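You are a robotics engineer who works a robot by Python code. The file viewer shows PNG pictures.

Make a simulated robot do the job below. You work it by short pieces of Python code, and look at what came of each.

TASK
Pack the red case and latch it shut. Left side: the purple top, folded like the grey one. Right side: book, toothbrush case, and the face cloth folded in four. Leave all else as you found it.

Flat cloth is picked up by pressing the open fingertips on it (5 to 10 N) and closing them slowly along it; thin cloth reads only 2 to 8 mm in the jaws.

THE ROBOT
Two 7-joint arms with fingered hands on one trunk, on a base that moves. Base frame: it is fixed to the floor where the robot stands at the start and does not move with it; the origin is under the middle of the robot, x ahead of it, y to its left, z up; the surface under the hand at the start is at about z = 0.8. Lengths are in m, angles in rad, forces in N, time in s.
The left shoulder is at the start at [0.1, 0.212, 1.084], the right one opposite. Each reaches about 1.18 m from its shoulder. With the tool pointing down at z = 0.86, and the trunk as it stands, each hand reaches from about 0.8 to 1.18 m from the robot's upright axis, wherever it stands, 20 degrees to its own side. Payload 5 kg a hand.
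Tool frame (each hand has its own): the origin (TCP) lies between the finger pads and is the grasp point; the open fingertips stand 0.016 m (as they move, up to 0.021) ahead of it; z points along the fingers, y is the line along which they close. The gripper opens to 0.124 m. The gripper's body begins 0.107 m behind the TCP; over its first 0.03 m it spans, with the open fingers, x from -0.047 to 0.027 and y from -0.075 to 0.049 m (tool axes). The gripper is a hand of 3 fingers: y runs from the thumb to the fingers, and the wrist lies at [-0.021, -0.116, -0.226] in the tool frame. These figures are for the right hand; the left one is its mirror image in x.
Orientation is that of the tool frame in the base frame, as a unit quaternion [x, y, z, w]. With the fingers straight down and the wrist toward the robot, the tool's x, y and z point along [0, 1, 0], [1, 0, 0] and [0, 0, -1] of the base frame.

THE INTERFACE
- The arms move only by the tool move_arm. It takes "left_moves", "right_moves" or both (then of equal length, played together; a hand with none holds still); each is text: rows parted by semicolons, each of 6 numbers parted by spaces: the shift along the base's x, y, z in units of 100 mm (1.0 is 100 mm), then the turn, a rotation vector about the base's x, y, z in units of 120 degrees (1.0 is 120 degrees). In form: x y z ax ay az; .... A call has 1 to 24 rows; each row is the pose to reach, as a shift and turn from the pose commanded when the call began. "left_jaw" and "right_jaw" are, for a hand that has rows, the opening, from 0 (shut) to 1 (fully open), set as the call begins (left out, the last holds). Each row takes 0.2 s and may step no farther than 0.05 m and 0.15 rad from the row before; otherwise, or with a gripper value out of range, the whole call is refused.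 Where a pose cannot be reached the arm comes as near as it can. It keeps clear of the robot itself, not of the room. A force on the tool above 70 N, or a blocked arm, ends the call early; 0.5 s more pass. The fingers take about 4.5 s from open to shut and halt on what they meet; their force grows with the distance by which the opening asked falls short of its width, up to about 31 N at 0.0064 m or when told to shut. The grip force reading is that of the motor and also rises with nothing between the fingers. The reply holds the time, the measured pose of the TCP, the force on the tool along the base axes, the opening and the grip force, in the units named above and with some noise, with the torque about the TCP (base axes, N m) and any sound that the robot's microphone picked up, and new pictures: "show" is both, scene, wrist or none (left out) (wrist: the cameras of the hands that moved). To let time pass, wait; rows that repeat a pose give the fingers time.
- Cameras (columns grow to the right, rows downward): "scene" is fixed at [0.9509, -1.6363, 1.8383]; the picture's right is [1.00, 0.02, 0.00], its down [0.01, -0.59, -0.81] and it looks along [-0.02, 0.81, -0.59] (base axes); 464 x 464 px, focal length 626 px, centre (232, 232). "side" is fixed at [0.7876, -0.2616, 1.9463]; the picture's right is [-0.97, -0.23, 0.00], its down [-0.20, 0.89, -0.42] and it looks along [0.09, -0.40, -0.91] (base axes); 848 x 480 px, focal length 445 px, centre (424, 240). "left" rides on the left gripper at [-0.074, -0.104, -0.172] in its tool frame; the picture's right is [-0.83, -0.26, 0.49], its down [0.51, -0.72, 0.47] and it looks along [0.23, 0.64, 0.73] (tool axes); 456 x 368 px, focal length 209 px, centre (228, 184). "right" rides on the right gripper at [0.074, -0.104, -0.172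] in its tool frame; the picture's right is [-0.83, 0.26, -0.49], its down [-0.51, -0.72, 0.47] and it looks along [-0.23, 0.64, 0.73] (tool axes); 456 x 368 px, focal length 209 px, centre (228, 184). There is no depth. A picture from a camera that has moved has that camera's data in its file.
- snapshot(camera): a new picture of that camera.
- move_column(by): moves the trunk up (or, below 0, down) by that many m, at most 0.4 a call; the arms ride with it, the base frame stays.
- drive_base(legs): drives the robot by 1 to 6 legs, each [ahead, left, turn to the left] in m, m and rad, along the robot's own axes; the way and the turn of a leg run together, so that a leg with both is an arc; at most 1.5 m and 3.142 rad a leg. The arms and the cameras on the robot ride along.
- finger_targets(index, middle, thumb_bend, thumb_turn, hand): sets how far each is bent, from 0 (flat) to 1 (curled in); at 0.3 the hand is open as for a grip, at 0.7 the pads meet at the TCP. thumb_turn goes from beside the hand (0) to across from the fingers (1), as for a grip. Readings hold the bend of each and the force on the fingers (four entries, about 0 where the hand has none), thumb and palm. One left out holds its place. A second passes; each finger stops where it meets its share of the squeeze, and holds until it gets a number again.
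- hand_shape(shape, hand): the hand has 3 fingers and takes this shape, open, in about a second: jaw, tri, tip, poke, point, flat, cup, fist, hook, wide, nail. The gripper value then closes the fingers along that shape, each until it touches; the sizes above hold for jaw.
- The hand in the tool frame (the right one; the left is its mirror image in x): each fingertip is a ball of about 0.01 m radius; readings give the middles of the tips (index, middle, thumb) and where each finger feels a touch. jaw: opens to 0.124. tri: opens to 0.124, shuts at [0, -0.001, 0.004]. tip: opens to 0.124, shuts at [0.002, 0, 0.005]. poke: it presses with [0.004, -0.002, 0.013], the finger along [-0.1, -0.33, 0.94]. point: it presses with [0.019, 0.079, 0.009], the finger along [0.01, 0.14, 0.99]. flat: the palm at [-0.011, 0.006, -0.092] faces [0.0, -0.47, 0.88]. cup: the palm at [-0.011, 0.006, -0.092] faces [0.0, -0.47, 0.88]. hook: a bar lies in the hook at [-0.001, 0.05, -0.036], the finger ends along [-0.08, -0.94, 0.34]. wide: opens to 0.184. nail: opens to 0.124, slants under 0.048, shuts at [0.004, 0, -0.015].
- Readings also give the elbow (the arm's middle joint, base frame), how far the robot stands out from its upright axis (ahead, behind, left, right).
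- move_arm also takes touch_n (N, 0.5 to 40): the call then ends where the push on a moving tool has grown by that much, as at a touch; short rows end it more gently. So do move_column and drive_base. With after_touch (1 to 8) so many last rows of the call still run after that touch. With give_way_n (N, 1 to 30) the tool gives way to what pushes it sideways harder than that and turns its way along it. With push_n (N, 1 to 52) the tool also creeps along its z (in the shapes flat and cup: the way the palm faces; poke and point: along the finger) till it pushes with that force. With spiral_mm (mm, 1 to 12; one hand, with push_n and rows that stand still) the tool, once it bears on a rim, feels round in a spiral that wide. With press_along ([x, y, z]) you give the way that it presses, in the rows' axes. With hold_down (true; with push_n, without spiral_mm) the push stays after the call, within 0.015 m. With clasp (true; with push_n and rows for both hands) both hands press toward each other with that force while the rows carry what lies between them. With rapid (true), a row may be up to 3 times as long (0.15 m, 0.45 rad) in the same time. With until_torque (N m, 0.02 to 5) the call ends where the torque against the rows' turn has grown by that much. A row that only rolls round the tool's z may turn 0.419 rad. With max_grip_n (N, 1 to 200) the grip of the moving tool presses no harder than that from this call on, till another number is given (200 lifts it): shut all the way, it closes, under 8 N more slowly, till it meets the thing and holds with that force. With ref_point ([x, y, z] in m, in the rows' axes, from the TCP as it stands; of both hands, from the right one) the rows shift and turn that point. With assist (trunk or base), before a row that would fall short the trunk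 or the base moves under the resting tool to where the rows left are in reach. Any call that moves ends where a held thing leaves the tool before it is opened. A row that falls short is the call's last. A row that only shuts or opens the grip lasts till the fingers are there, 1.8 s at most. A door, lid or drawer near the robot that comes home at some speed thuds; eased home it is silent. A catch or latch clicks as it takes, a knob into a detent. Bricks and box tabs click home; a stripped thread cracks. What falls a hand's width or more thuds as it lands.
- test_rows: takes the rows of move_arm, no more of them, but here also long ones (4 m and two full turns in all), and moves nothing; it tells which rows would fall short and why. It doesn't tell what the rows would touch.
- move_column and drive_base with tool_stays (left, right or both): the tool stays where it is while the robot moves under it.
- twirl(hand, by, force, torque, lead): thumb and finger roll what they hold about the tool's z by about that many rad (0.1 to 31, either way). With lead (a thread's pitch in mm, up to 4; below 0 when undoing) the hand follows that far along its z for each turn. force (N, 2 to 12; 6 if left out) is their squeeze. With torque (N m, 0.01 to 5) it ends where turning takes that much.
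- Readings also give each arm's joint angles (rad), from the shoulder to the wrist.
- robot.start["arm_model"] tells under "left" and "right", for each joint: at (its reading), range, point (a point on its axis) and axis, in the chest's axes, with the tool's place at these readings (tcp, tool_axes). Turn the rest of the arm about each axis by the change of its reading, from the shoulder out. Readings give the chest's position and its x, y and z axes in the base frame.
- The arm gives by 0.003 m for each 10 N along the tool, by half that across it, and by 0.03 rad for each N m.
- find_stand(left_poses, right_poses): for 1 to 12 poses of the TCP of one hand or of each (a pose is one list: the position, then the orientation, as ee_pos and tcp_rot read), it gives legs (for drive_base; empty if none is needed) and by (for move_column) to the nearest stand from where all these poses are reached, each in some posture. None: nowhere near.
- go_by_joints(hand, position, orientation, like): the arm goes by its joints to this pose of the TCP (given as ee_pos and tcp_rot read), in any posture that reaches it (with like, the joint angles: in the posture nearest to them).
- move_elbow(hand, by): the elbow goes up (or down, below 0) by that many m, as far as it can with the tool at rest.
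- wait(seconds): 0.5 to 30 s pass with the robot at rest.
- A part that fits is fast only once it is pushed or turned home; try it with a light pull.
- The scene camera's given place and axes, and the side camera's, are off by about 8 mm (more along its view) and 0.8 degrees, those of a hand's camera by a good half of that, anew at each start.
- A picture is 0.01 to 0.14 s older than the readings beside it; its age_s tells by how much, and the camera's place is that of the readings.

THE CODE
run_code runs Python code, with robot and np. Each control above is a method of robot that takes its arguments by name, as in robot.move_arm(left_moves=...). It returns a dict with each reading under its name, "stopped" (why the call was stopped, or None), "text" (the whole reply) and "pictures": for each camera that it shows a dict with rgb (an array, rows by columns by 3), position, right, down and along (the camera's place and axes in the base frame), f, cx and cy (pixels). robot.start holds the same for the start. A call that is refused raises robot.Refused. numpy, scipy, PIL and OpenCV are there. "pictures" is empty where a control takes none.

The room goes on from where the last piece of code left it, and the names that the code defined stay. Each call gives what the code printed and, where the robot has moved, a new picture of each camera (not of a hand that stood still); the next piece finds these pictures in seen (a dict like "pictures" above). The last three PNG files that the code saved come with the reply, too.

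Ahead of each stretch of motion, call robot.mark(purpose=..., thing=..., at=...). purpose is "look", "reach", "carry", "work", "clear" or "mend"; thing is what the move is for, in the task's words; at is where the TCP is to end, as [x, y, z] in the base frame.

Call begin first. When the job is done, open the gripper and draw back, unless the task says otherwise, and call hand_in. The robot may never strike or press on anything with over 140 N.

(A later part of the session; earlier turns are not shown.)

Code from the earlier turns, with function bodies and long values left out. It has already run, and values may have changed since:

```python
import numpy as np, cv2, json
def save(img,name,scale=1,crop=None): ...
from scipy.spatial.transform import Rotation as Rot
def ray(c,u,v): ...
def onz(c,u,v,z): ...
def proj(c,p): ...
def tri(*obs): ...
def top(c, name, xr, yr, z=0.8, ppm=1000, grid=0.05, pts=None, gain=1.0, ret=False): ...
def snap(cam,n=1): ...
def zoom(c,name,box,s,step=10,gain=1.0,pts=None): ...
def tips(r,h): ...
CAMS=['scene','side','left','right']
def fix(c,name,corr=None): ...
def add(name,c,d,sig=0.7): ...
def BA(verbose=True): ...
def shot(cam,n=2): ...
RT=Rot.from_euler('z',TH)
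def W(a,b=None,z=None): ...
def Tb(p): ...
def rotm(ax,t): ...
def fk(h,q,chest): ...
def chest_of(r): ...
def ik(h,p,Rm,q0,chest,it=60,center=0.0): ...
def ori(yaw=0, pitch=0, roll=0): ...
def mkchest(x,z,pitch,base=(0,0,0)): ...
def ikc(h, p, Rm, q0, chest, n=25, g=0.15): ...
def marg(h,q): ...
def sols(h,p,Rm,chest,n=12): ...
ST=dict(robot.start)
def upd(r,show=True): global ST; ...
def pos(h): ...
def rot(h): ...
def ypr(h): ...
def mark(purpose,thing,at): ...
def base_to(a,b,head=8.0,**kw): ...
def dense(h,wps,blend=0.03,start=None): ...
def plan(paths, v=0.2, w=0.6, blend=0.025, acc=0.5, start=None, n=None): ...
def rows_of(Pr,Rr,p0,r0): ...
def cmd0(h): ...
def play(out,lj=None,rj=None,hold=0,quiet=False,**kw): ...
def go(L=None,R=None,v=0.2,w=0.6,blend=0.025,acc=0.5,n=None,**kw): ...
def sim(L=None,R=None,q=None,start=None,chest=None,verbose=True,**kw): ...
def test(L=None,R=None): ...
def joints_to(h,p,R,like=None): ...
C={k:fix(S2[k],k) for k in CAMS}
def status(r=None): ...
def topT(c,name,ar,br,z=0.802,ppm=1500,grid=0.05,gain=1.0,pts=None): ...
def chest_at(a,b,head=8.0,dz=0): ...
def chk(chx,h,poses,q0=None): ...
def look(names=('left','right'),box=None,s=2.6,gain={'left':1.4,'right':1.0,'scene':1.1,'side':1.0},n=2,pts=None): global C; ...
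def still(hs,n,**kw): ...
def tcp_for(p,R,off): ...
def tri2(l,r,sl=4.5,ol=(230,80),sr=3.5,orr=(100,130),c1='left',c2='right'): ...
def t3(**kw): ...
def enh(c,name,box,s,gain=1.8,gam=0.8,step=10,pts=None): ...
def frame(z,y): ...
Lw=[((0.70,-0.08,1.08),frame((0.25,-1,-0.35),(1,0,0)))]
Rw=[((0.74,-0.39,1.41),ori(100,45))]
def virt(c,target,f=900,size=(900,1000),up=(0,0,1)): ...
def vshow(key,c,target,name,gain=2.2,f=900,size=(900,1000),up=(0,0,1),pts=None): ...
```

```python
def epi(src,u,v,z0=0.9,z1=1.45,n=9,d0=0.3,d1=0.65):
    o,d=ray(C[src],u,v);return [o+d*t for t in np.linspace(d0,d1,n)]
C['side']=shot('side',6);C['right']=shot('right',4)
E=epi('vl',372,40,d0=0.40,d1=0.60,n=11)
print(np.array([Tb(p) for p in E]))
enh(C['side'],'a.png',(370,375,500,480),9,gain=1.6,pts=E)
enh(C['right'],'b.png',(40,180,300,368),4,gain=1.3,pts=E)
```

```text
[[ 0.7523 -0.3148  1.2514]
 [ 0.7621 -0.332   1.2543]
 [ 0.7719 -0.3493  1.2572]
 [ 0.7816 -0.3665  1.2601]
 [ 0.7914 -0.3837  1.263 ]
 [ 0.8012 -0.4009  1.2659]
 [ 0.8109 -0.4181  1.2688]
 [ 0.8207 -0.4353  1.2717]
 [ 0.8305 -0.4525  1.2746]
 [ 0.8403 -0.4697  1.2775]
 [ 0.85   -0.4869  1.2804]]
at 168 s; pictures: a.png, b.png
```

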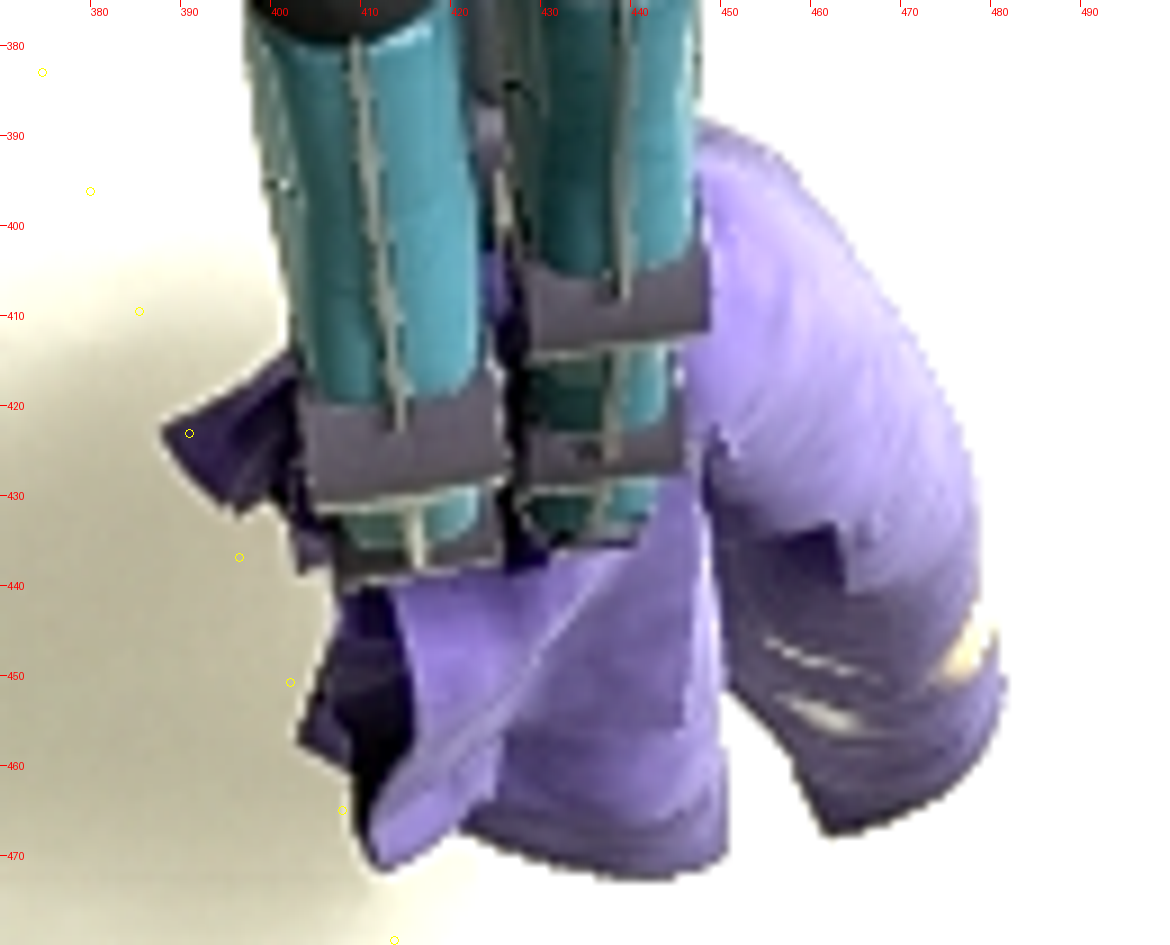

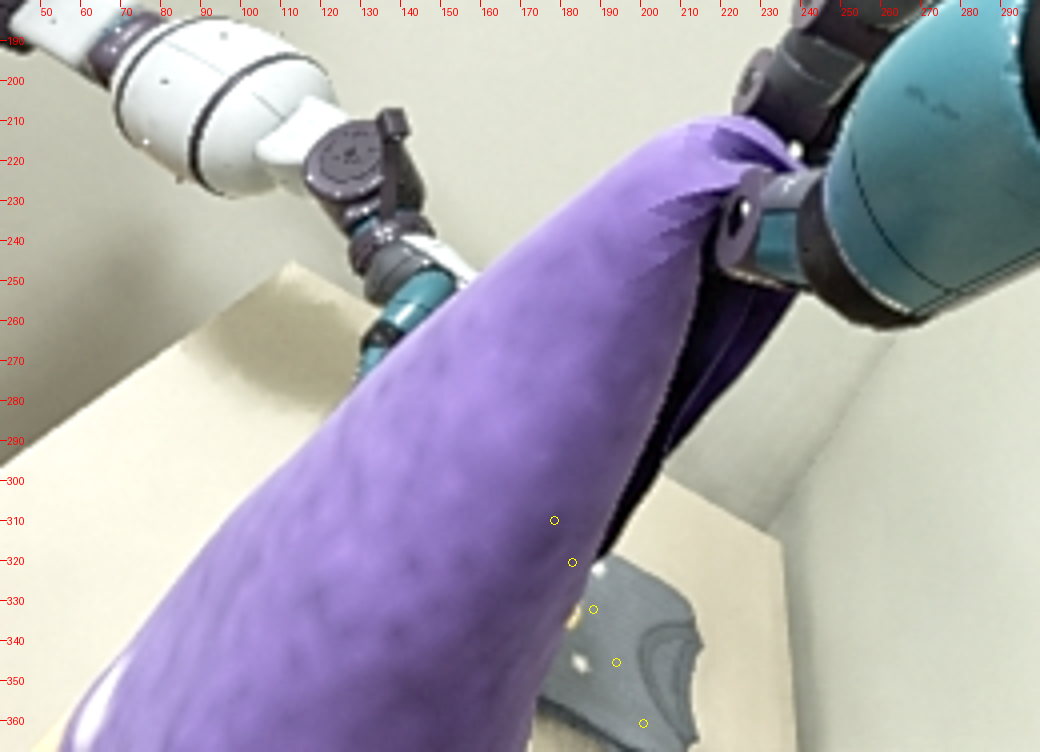

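```python
print(t3(vl=(372,40),side=(403,457.5)))
def hd(d,el=0): return np.array([np.cos(np.radians(d))*np.cos(np.radians(el)),np.sin(np.radians(d))*np.cos(np.radians(el)),np.sin(np.radians(el))])
for ry,lh in((128,-150),(135,-140),(145,-135)):
    RL=frame(hd(lh,-10),hd(lh+90))
    Rw=[((0.62,-0.38,1.41),ori(ry,40))];Lw=[(np.array([0.61,-0.315,1.25])-hd(lh)*0.09,RL)]
    sim(L=Lw,R=Rw);test(L=Lw,R=Rw)
```

```text
(array([ 0.7689, -0.3416,  1.256 ]), array([0.0012, 0.0012]))
left rows 13 min margin 0.15 max err 0.000 q end [ 1.75  0.38 -0.65  0.78  2.29 -1.86  0.19] elbow end [ 0.4  -0.02  1.15] elbow zmin 1.01
right rows 13 min margin 0.12 max err 0.000 q end [ 2.01  0.22 -0.68  0.89  2.41 -1.88 -0.98] elbow end [ 0.43 -0.68  1.27] elbow zmin 1.26
every row is in reach
left fingertips at the last pose, as now bent (base frame): [[0.735, -0.202, 1.257], [0.738, -0.2, 1.233], [0.693, -0.146, 1.249]]
right fingertips at the last pose, as now bent (base frame): [[0.653, -0.289, 1.412], [0.669, -0.275, 1.41], [0.669, -0.298, 1.398]]
left rows 12 min margin 0.34 max err 0.000 q end [ 1.63  0.48 -0.56  1.03  2.24 -1.67  0.31] elbow end [0.37 0.02 1.11] elbow zmin 1.00
right rows 12 min margin 0.05 max err 0.000 q end [ 2.13  0.22 -0.98  0.75  2.67 -1.96 -1.14] elbow end [ 0.43 -0.68  1.32] elbow zmin 1.27
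every row is in reach
left fingertips at the last pose, as now bent (base frame): [[0.729, -0.188, 1.257], [0.732, -0.185, 1.233], [0.679, -0.139, 1.249]]
right fingertips at the last pose, as now bent (base frame): [[0.653, -0.291, 1.412], [0.668, -0.275, 1.41], [0.67, -0.298, 1.398]]
left rows 11 min margin 0.41 max err 0.000 q end [ 1.56  0.51 -0.48  1.14  2.18 -1.59  0.38] elbow end [0.35 0.04 1.09] elbow zmin 1.01
right rows 11 min margin 0.05 max err 0.035 q end [ 2.15  0.25 -1.11  0.81  2.81 -1.96 -1.21] elbow end [ 0.43 -0.69  1.32] elbow zmin 1.28
right hand would fall short: row 1 (row 1: joint 5, 6 at its end (1 is at the shoulder); short by 0.029 m and 0.192 rad; no clear posture reaches the last pose from here; it does with the base 0.1 m ahead and 0.0 to the left; it does with the tool turned by [0.419, 0.209, -0.244] rad about the base axes; with assist the robot looks for a place from which the rows are in reach)
left fingertips at the last pose, as now bent (base frame): [[0.725, -0.181, 1.257], [0.728, -0.178, 1.233], [0.671, -0.137, 1.249]]
right fingertips at the last pose, as now bent (base frame): [[0.653, -0.294, 1.412], [0.665, -0.275, 1.41], [0.671, -0.297, 1.398]]
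at 168 s; pictures: scene, side
```

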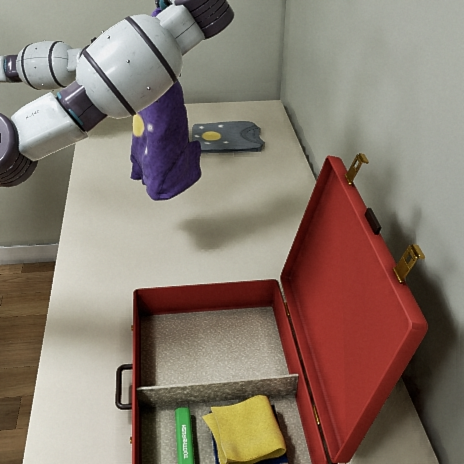

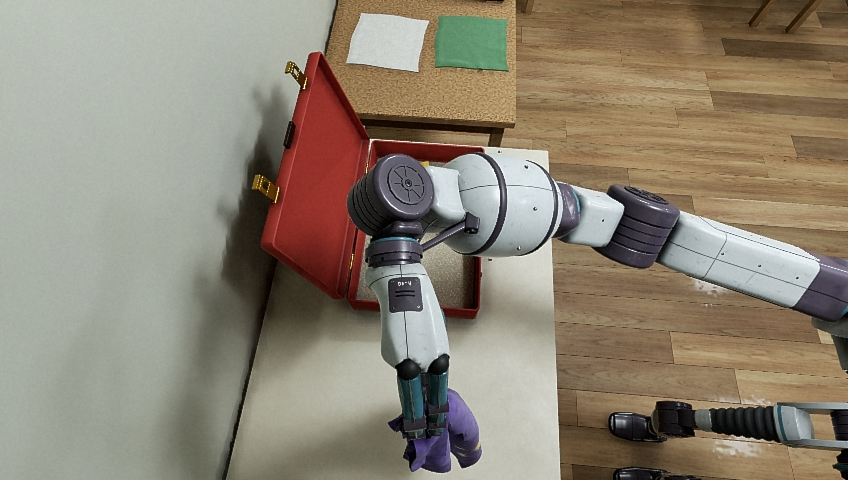

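```python
mark('reach','purple top',(0.60,-0.35,1.2))
lh=-140;RL=frame(hd(lh,-10),hd(lh+90))
Rw=[((0.60,-0.41,1.36),ori(130,38))];Lw=[(np.array([0.60,-0.352,1.21])-hd(lh)*0.11,RL)]
sim(L=Lw,R=Rw);test(L=Lw,R=Rw)
go(L=Lw,R=Rw,v=0.15,w=0.5,lj=0.45)
upd(robot.wait(seconds=0.5),False)
for k in CAMS: C[k]=shot(k,4)
vshow('vl',C['left'],(0.60,-0.38,1.17),'a.png',gain=2.6,f=650)
enh(C['side'],'b.png',(420,340,600,480),6,gain=1.6)
enh(C['scene'],'c.png',(20,0,200,230),4.5,gain=1.7)
```

```text
left rows 12 min margin 0.37 max err 0.000 q end [ 1.59  0.45 -0.57  1.03  2.22 -1.64  0.26] elbow end [0.37 0.01 1.09] elbow zmin 1.00
right rows 12 min margin 0.14 max err 0.000 q end [ 1.93  0.32 -0.74  1.05  2.46 -1.87 -1.01] elbow end [ 0.42 -0.73  1.23] elbow zmin 1.23
every row is in reach
left fingertips at the last pose, as now bent (base frame): [[0.738, -0.211, 1.217], [0.74, -0.208, 1.193], [0.687, -0.162, 1.209]]
right fingertips at the last pose, as now bent (base frame): [[0.637, -0.322, 1.361], [0.653, -0.308, 1.359], [0.654, -0.331, 1.349]]
t 170.7 stopped: None
  L [ 0.6835 -0.2818  1.2106] ypr [-50.2   0.2 -80.2] w 0.0545 g 0.0 F [-0.4  0.2 -0.9] ff [0.0, 0.0, 0.1, 0.0, 0.1, 0.0] q [ 1.61  0.47 -0.63  1.03  2.27 -1.61  0.25]
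  R [ 0.6    -0.4097  1.3599] ypr [130.4  38.    0.2] w 0.0 g 30.0 F [ 1.3 -0.3 -0.9] ff [0.1, 0.0, 0.0, 0.0, 0.0, 0.0] q [ 1.96  0.34 -0.8   1.04  2.5  -1.86 -1.03]
at 172 s; pictures: scene, right, left, side, a.png, b.png, c.png
```

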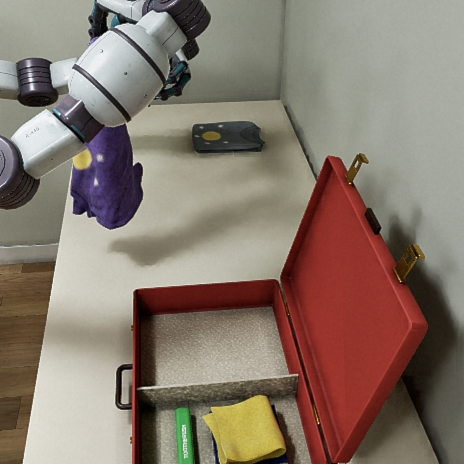

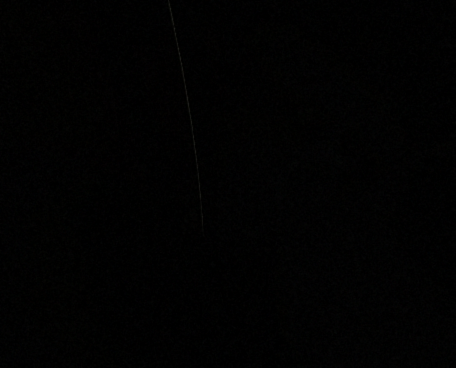

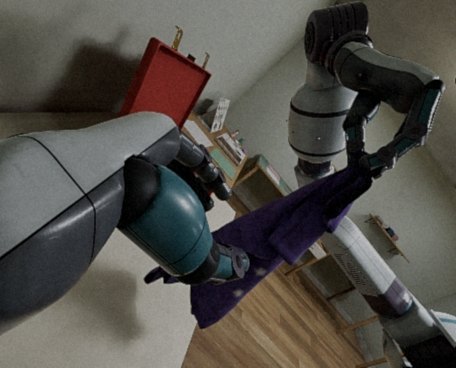

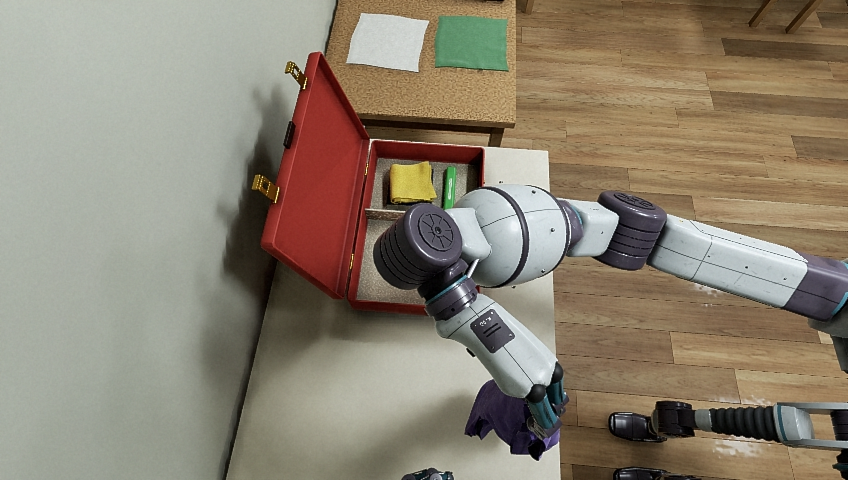

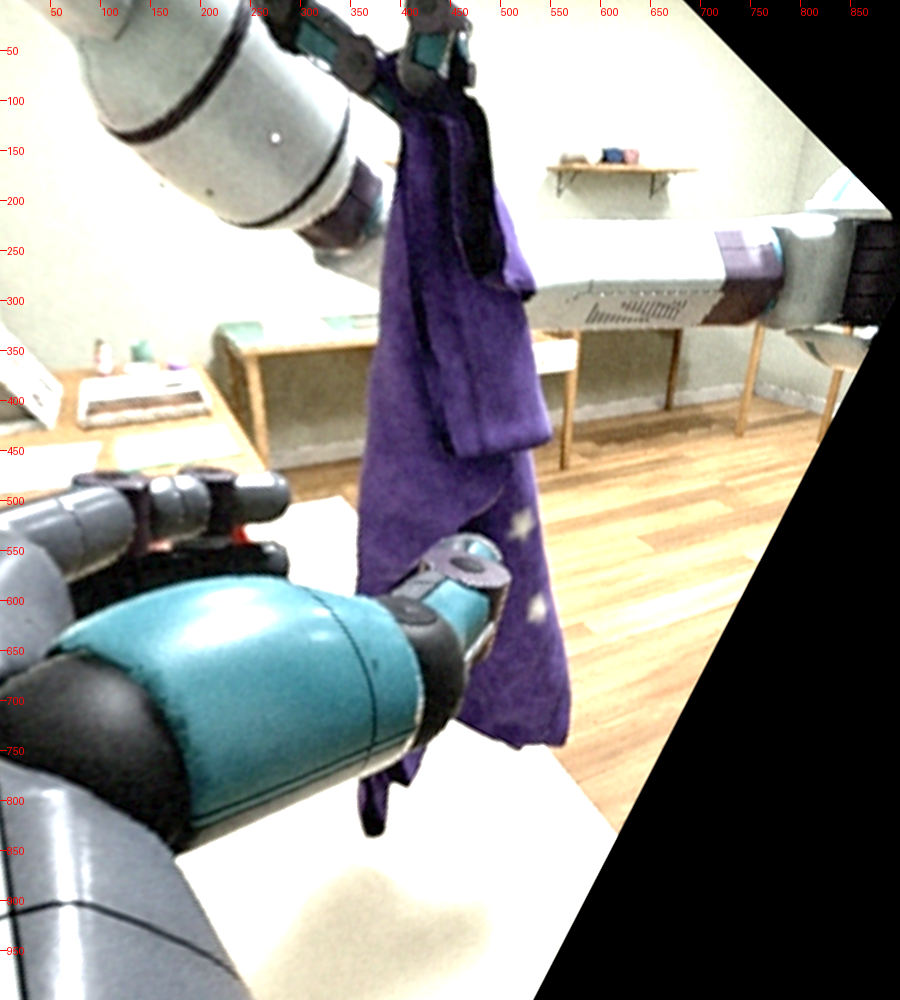

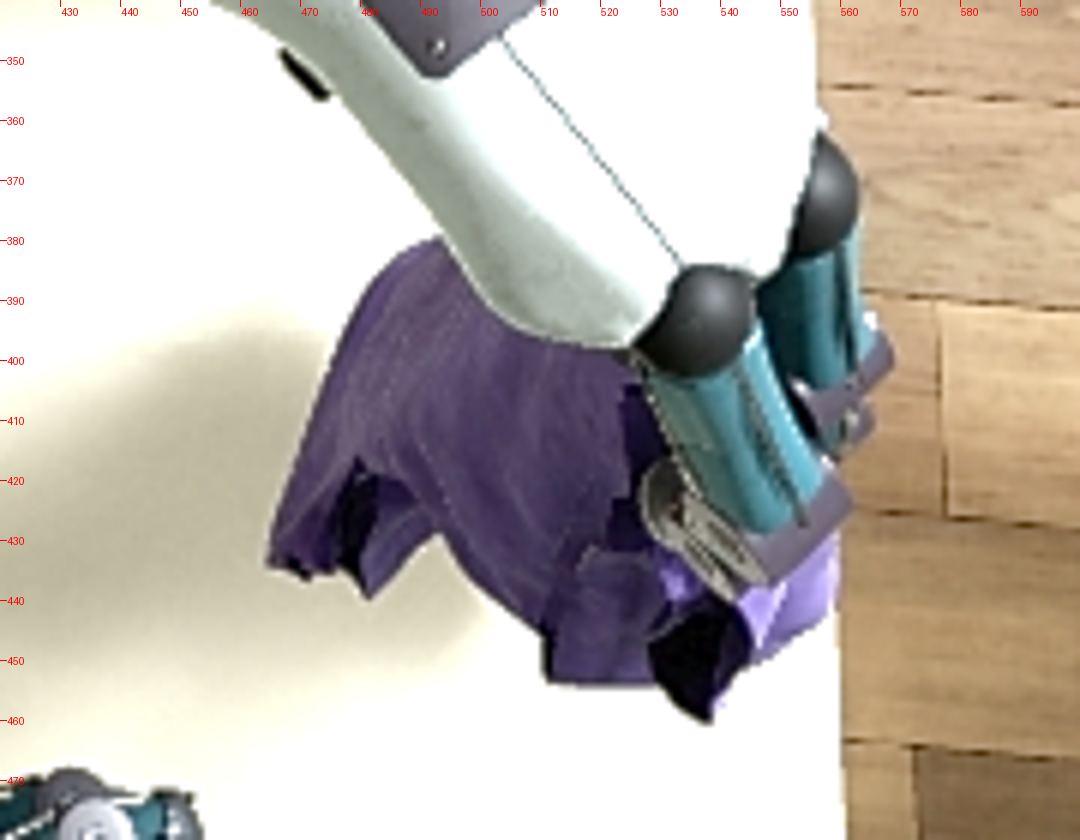

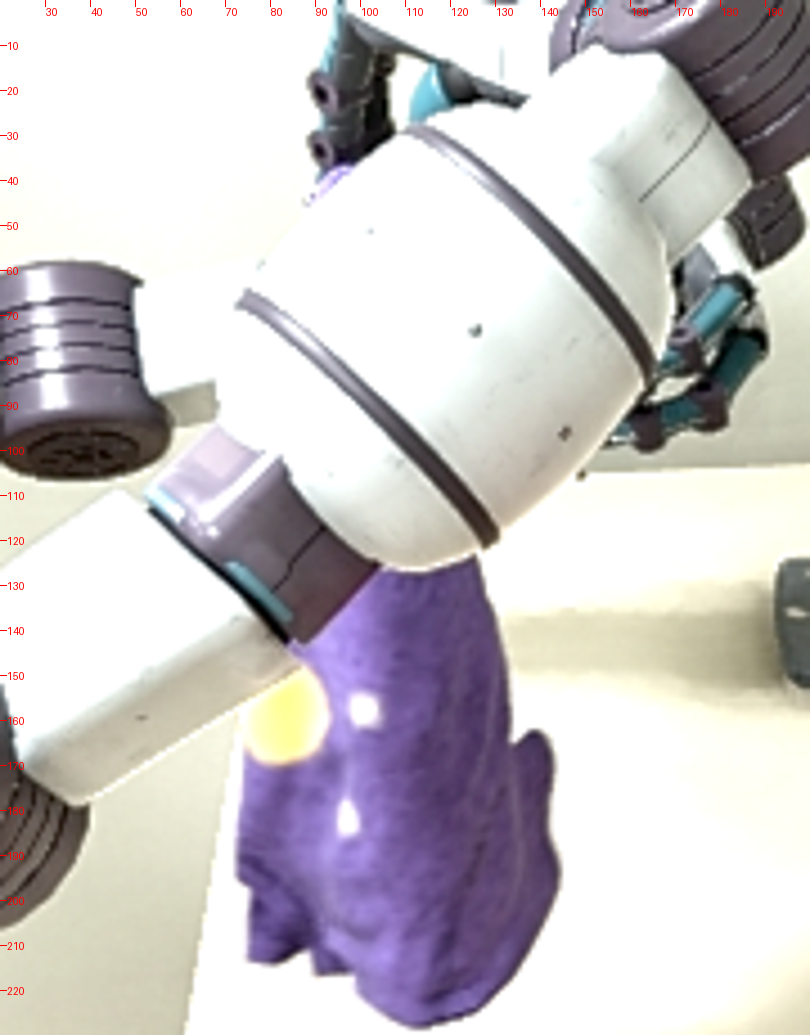

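```python
E=epi('vl',455,455,d0=0.26,d1=0.40,n=8);E2=epi('vl',550,440,d0=0.28,d1=0.42,n=8);E3=epi('vl',420,320,d0=0.26,d1=0.40,n=8);E4=epi('vl',485,278,d0=0.26,d1=0.40,n=8)
for e in(E,E2,E3,E4): print(np.array([np.r_[Tb(p),proj(C['side'],p)] for p in e]).round(3))
enh(C['side'],'a.png',(490,405,580,475),12,gain=2.0,pts=E+E2)
vshow('vl2',C['left'],(0.60,-0.37,1.25),'b.png',gain=3.2,f=1300,size=(700,900))
```

```text
[[  0.626  -0.32    1.219 501.344 482.209]
 [  0.618  -0.337   1.212 506.29  469.407]
 [  0.61   -0.354   1.205 511.044 457.099]
 [  0.602  -0.37    1.198 515.619 445.258]
 [  0.594  -0.387   1.192 520.023 433.857]
 [  0.585  -0.404   1.185 524.266 422.873]
 [  0.577  -0.421   1.178 528.358 412.282]
 [  0.569  -0.438   1.171 532.305 402.065]]
[[  0.582  -0.319   1.219 532.034 486.023]
 [  0.571  -0.334   1.213 538.244 474.274]
 [  0.561  -0.35    1.207 544.233 462.945]
 [  0.55   -0.365   1.2   550.013 452.012]
 [  0.539  -0.381   1.194 555.593 441.455]
 [  0.528  -0.397   1.187 560.985 431.256]
 [  0.518  -0.412   1.181 566.198 421.396]
 [  0.507  -0.428   1.174 571.239 411.858]]
[[  0.633  -0.337   1.27  502.384 470.394]
 [  0.625  -0.355   1.267 507.726 456.023]
 [  0.618  -0.374   1.264 512.898 442.11 ]
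 [  0.61   -0.392   1.261 517.907 428.634]
 [  0.602  -0.41    1.258 522.762 415.575]
 [  0.595  -0.428   1.255 527.469 402.912]
 [  0.587  -0.447   1.252 532.034 390.63 ]
 [  0.58   -0.465   1.249 536.465 378.709]]
[[  0.61   -0.328   1.285 521.749 480.352]
 [  0.6    -0.346   1.283 528.458 466.117]
 [  0.591  -0.363   1.281 534.977 452.286]
 [  0.582  -0.381   1.279 541.314 438.841]
 [  0.572  -0.398   1.278 547.476 425.766]
 [  0.563  -0.416   1.276 553.47  413.046]
 [  0.553  -0.433   1.274 559.304 400.668]
 [  0.544  -0.451   1.272 564.984 388.617]]
at 172 s; pictures: a.png, b.png
```

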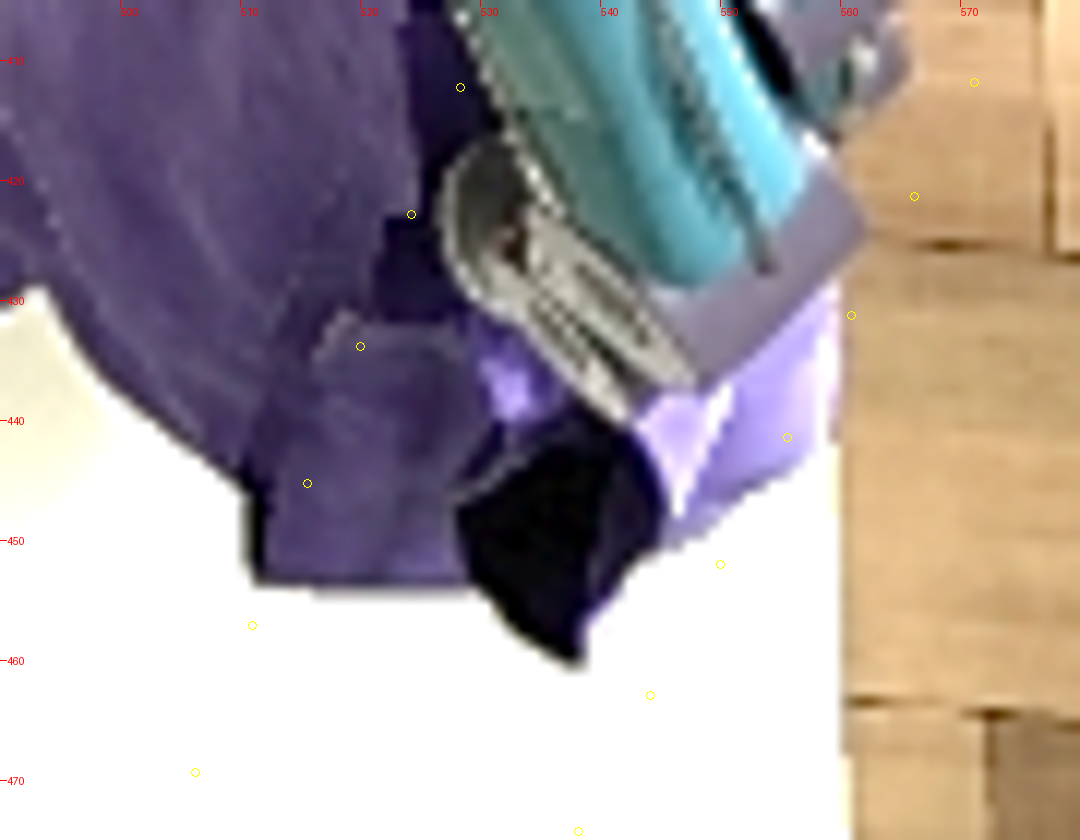

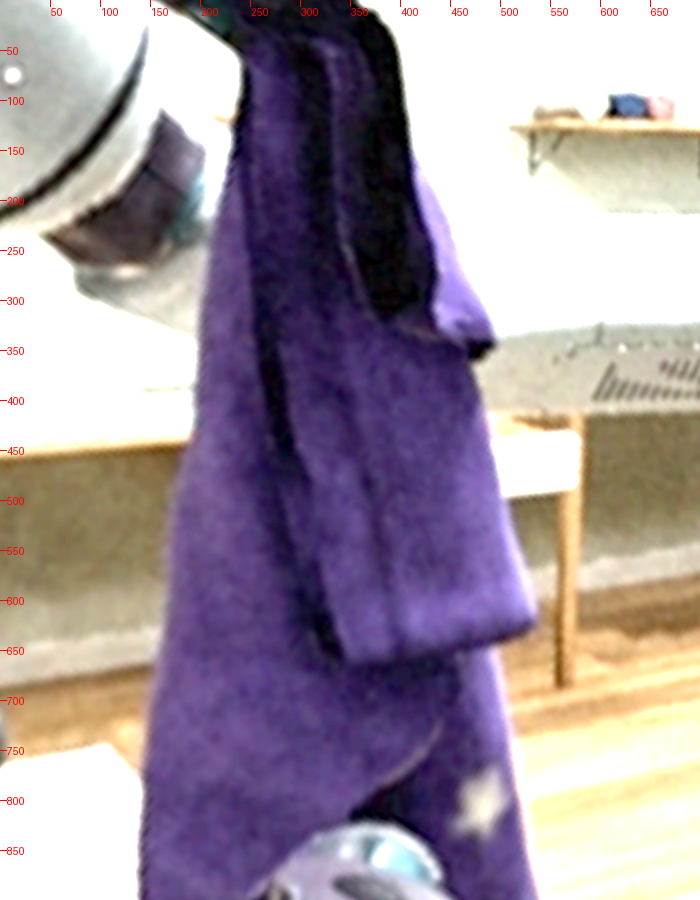

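```python
mark('reach','purple top',(0.582,-0.362,1.225))
RL=frame(hd(-150,-3),(0.48,-0.85,-0.25))
print(Tb(RL.apply([0,1,0])),Tb(RL.apply([0,0,1])))
Lw=[((0.635,-0.345,1.227),RL)]
sim(L=Lw+[((0.582,-0.362,1.225),RL)]);test(L=Lw+[((0.582,-0.362,1.225),RL)])
go(L=Lw,v=0.08,lj=0.42)
print(Tb(tips(ST,'left')))
for k in ('left','side'): C[k]=shot(k,4)
vshow('vl',C['left'],(0.60,-0.37,1.23),'a.png',gain=3.0,f=900,size=(800,800))
enh(C['side'],'b.png',(450,390,590,480),8,gain=1.8)
```

```text
[ 0.4957 -0.8326 -0.247 ] [-0.8648 -0.4993 -0.0523]
left rows 6 min margin 0.34 max err 0.000 q end [ 1.53  0.47 -0.65  1.36  2.28 -1.58  0.65] elbow end [0.35 0.02 1.06] elbow zmin 1.06
every row is in reach
left fingertips at the last pose, as now bent (base frame): [[0.646, -0.311, 1.223], [0.643, -0.305, 1.2], [0.6, -0.251, 1.235]]
t 173.4 stopped: None
  L [ 0.6347 -0.3449  1.2266] ypr [ 18.3 -78.1 -75.1] w 0.0518 g 0.0 F [-0.9  0.1 -1.4] ff [0.1, 0.0, 0.0, 0.0, 0.0, 0.0] q [ 1.63  0.43 -0.71  1.13  2.3  -1.67  0.56]
  R [ 0.6001 -0.4101  1.3601] ypr [130.4  38.    0.2] w 0.0 g 30.3 F [ 0.8 -0.3 -0.4] ff [0.1, 0.1, 0.0, 0.0, 0.0, 0.0] q [ 1.96  0.34 -0.8   1.04  2.51 -1.86 -1.03]
[[ 0.6486 -0.3799  1.2247]
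 [ 0.646  -0.3736  1.2015]
 [ 0.6129 -0.3165  1.2361]]
at 173 s; pictures: scene, left, side, a.png, b.png
```

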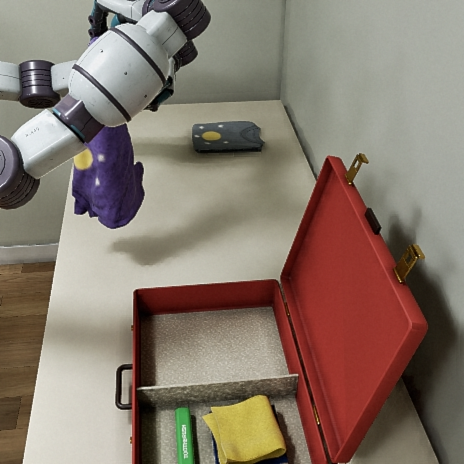

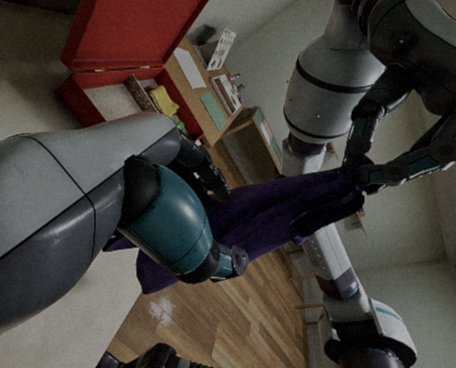

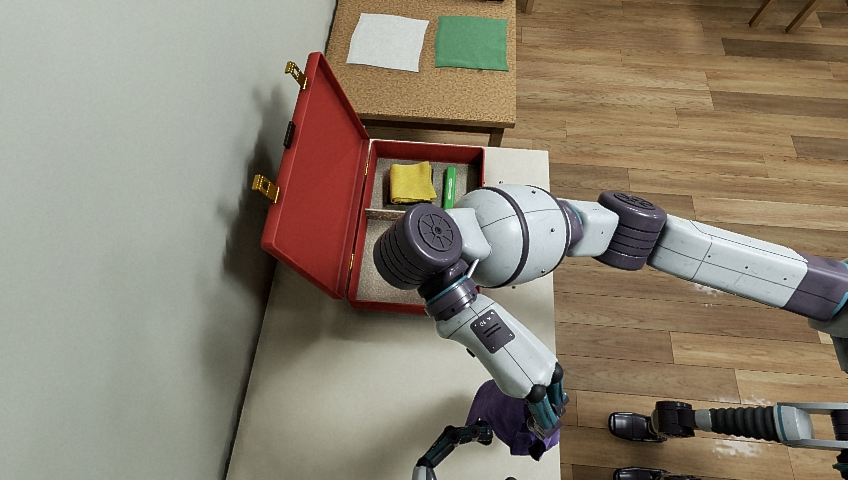

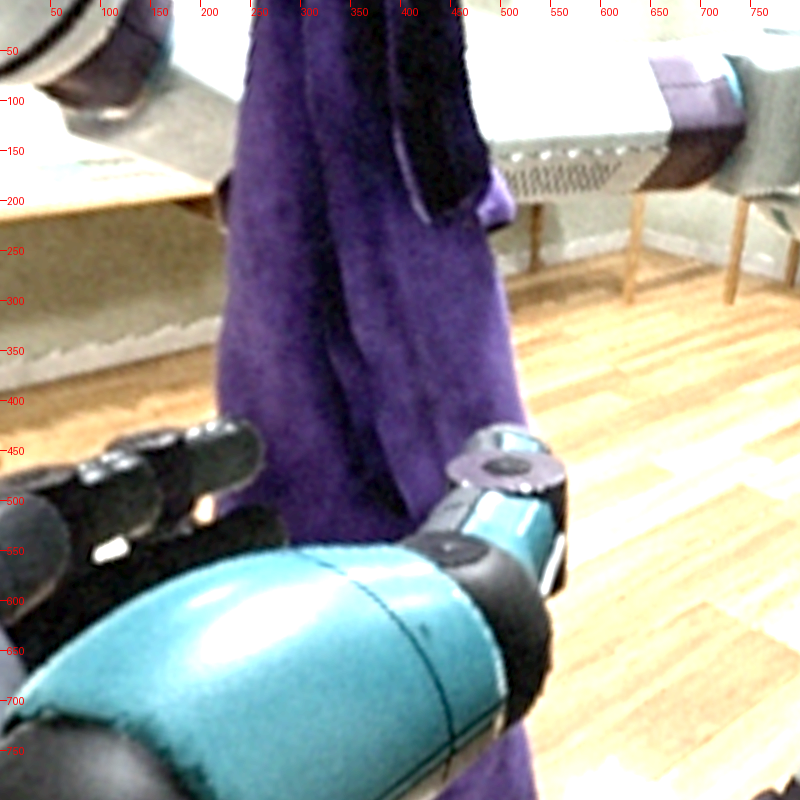

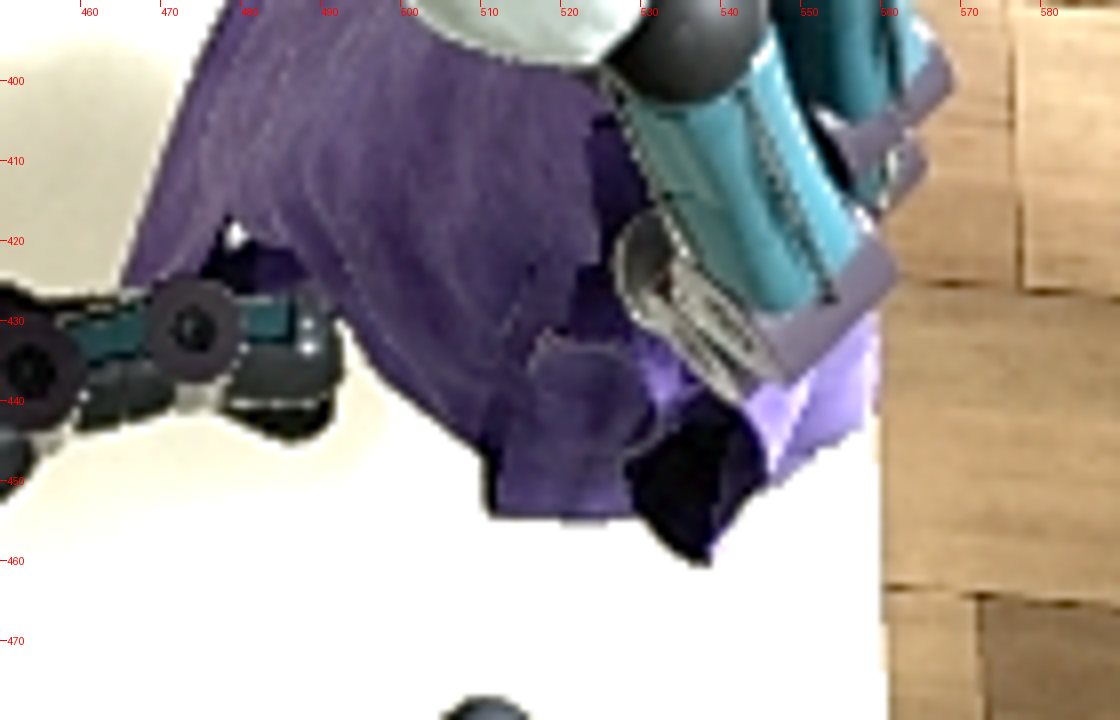

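```python
go(L=[((0.606,-0.352,1.231),RL),((0.577,-0.355,1.231),RL)],v=0.05,blend=0.005,quiet=True)
for k in ('left','side'): C[k]=shot(k,3)
enh(C['side'],'c.png',(450,390,590,480),8,gain=1.8)
r=still(('left',),8,left_jaw=0,max_grip_n=30)
for k in ('left','side'): C[k]=shot(k,4)
vshow('vl',C['left'],(0.58,-0.37,1.25),'a.png',gain=3.0,f=800,size=(800,800))
enh(C['side'],'b.png',(450,390,590,480),8,gain=1.8)
```

```text
t 179.9 stopped: None
  > left_mean force: [-0.71, 0.13, -1.17]
  > right_mean force: [0.5, -0.35, -0.63]
  L [ 0.5773 -0.3549  1.2315] ypr [ 18.3 -78.1 -75.1] w 0.0 g 30.2 F [-0.4 -0.1 -0.7] ff [0.0, 0.0, 0.0, 0.1, 0.1, 0.1] q [ 1.54  0.51 -0.69  1.37  2.32 -1.56  0.64]
  R [ 0.6    -0.41    1.3598] ypr [130.4  38.    0.2] w 0.0 g 30.0 F [ 0.3 -0.2 -1.2] ff [0.0, 0.1, 0.1, 0.0, 0.0, 0.0] q [ 1.96  0.34 -0.8   1.04  2.5  -1.86 -1.03]
at 181 s; pictures: scene, left, side, c.png, a.png, b.png
```

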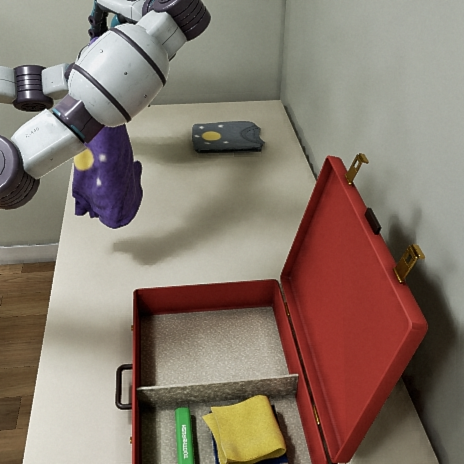

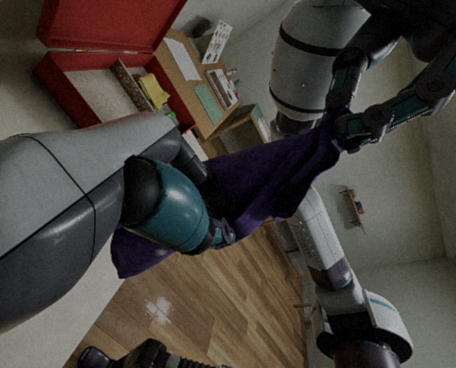

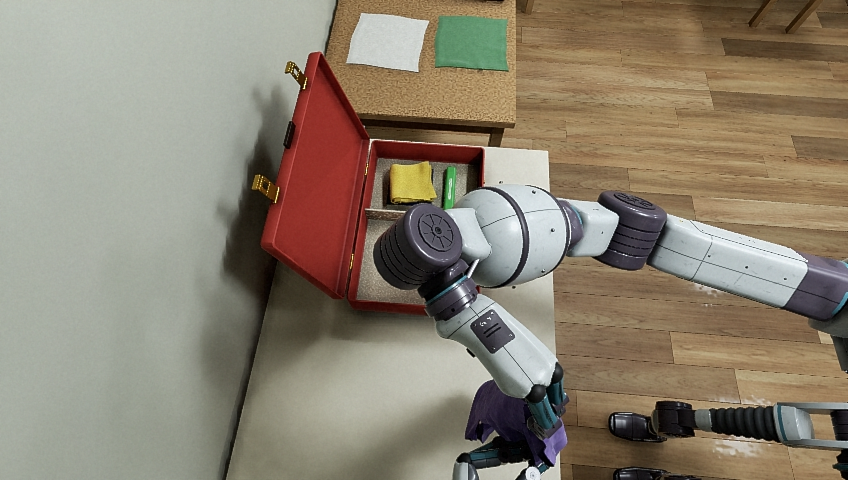

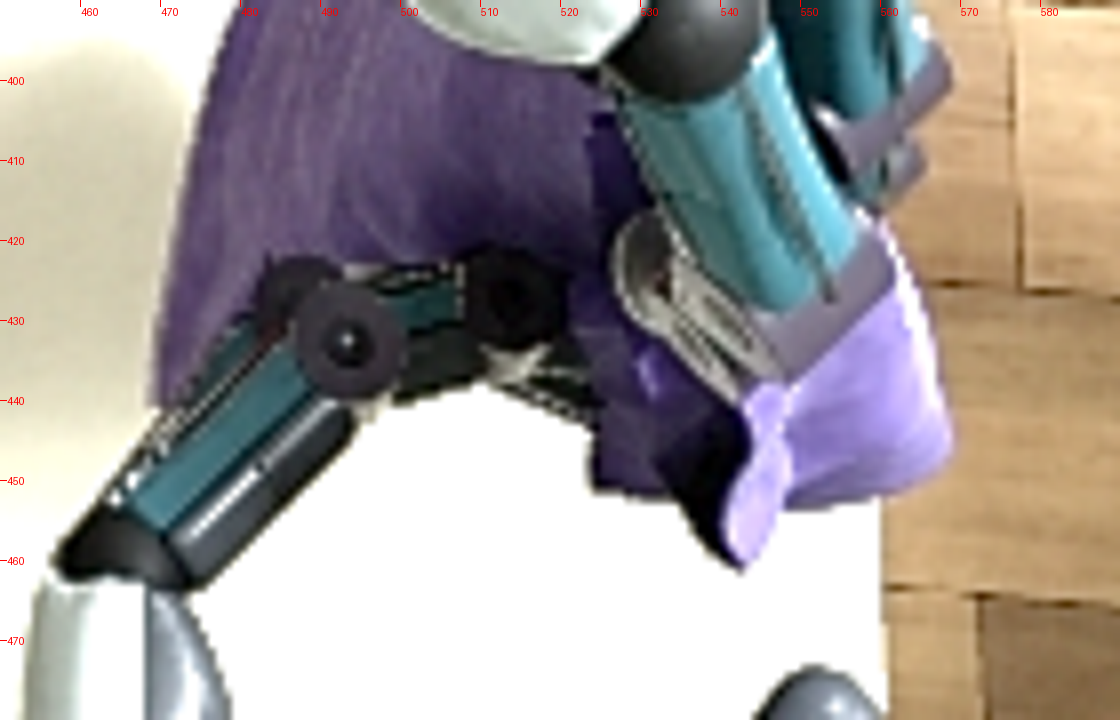

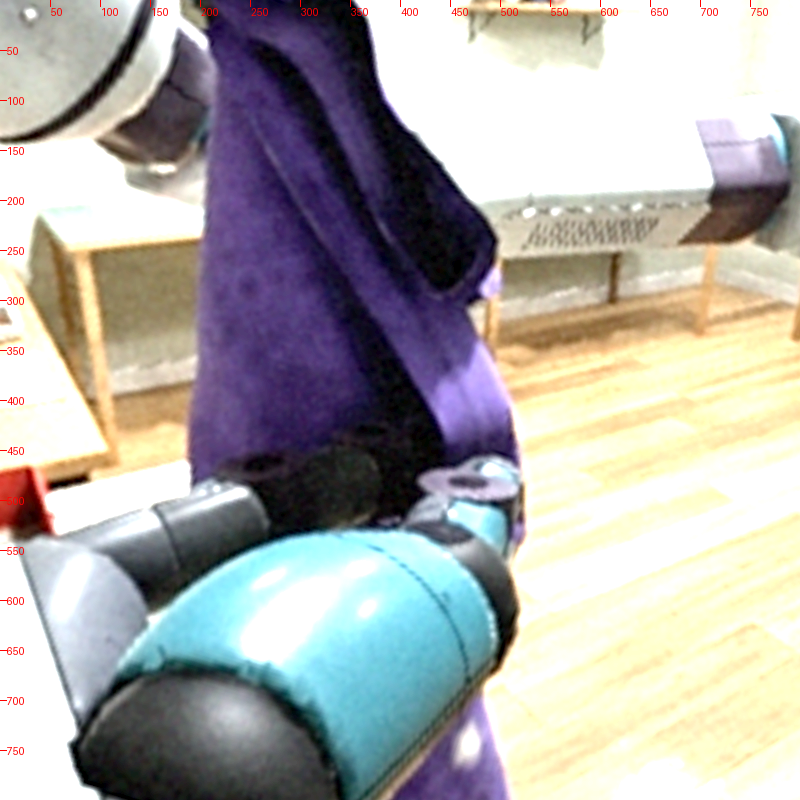

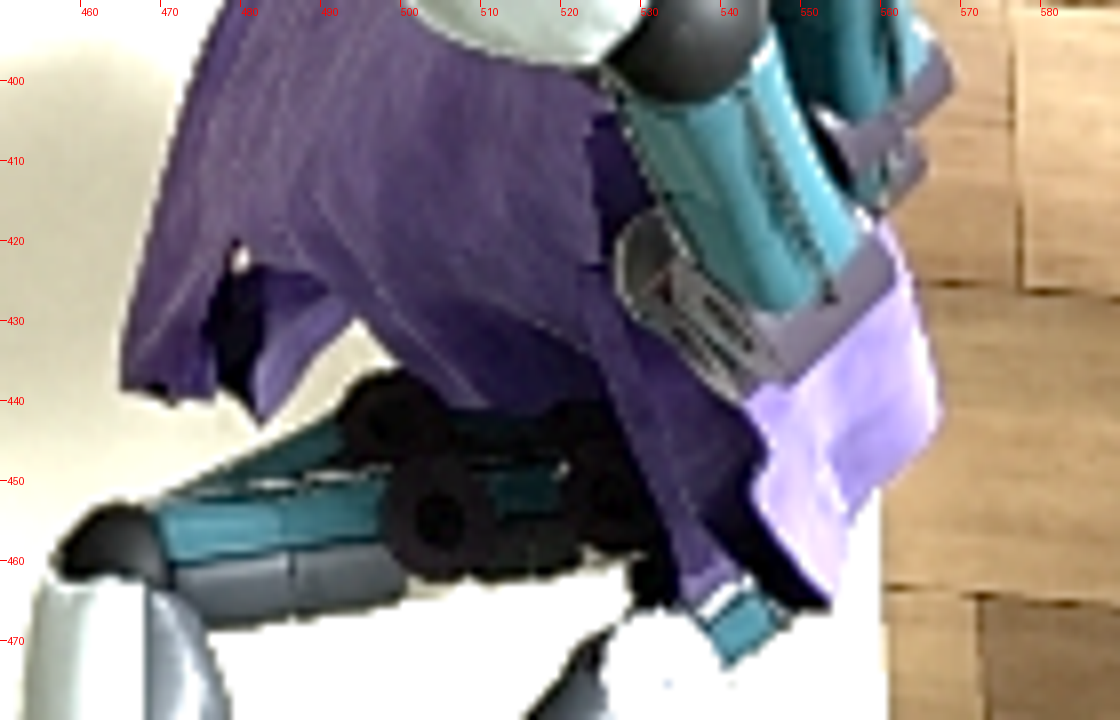

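```python
mark('work','purple top',(0.70,-0.25,1.39))
Lw=[((0.63,-0.29,1.30),frame(hd(-110,-20),hd(-20,-5))),((0.70,-0.25,1.385),ori(-25,35,-25))]
Rw=[((0.63,-0.40,1.37),ori(90,40)),((0.70,-0.385,1.385),ori(50,42))]
sim(L=Lw,R=Rw);test(L=Lw,R=Rw)
o=plan({'left':Lw,'right':Rw},v=0.15,w=0.55);print(np.linalg.norm(o['left'][0]-o['right'][0],axis=1).max())
```

```text
left rows 17 min margin 0.44 max err 0.000 q end [ 1.86  0.86 -0.81  1.82  1.21 -0.98  0.8 ] elbow end [0.28 0.17 1.22] elbow zmin 1.06
right rows 17 min margin 0.15 max err 0.000 q end [ 1.82  0.61 -0.76  1.75  1.28 -0.91  0.17] elbow end [ 0.36 -0.86  1.19] elbow zmin 1.15
every row is in reach
left fingertips at the last pose, as now bent (base frame): [[0.73, -0.161, 1.387], [0.738, -0.136, 1.375], [0.722, -0.148, 1.375]]
right fingertips at the last pose, as now bent (base frame): [[0.744, -0.27, 1.387], [0.761, -0.285, 1.384], [0.739, -0.287, 1.373]]
0.13992491000479235
at 181 s; pictures: scene, side
```

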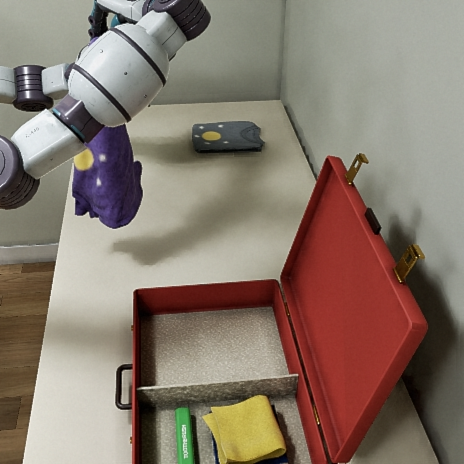

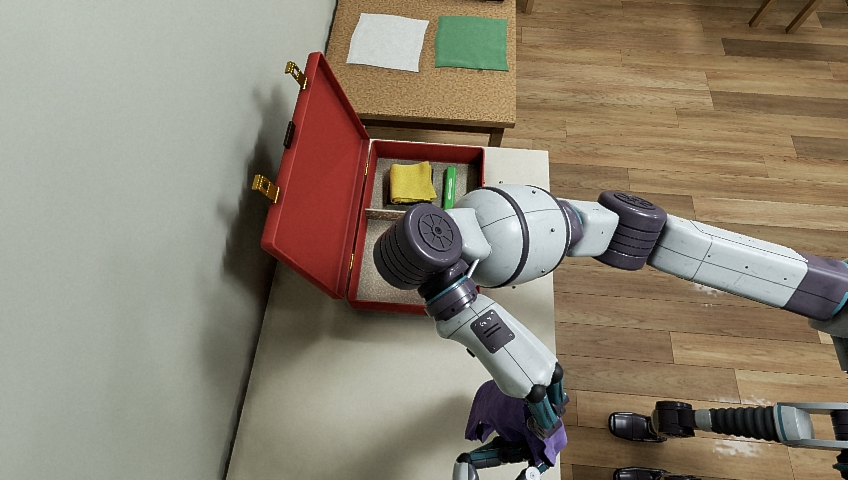

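```python
go(L=Lw,R=Rw,v=0.15,w=0.55)
for k in CAMS: C[k]=shot(k,3)
vshow('vl',C['left'],(0.70,-0.32,1.28),'a.png',gain=2.6,f=500,size=(800,800))
vshow('vr',C['right'],(0.70,-0.32,1.28),'b.png',gain=1.8,f=500,size=(800,800))
enh(C['scene'],'c.png',(60,0,240,230),4.5,gain=1.7)
```

```text
t 188.4 stopped: None
  L [ 0.7001 -0.2505  1.3851] ypr [-24.9  34.8 -25.1] w 0.0 g 30.1 F [ 0.7 -0.7 -0.2] ff [0.0, 0.0, 0.0, 0.0, 0.0, 0.1] q [ 1.84  0.85 -0.78  1.82  1.2  -1.    0.79]
  R [ 0.7003 -0.3845  1.3851] ypr [50.4 42.  -0. ] w 0.0 g 30.2 F [ 0.7  0.5 -1.4] ff [0.0, 0.1, 0.1, 0.0, 0.0, 0.1] q [ 2.08  0.75 -1.15  1.75  1.44 -0.65  0.24]
at 190 s; pictures: scene, right, left, side, a.png, b.png, c.png
```

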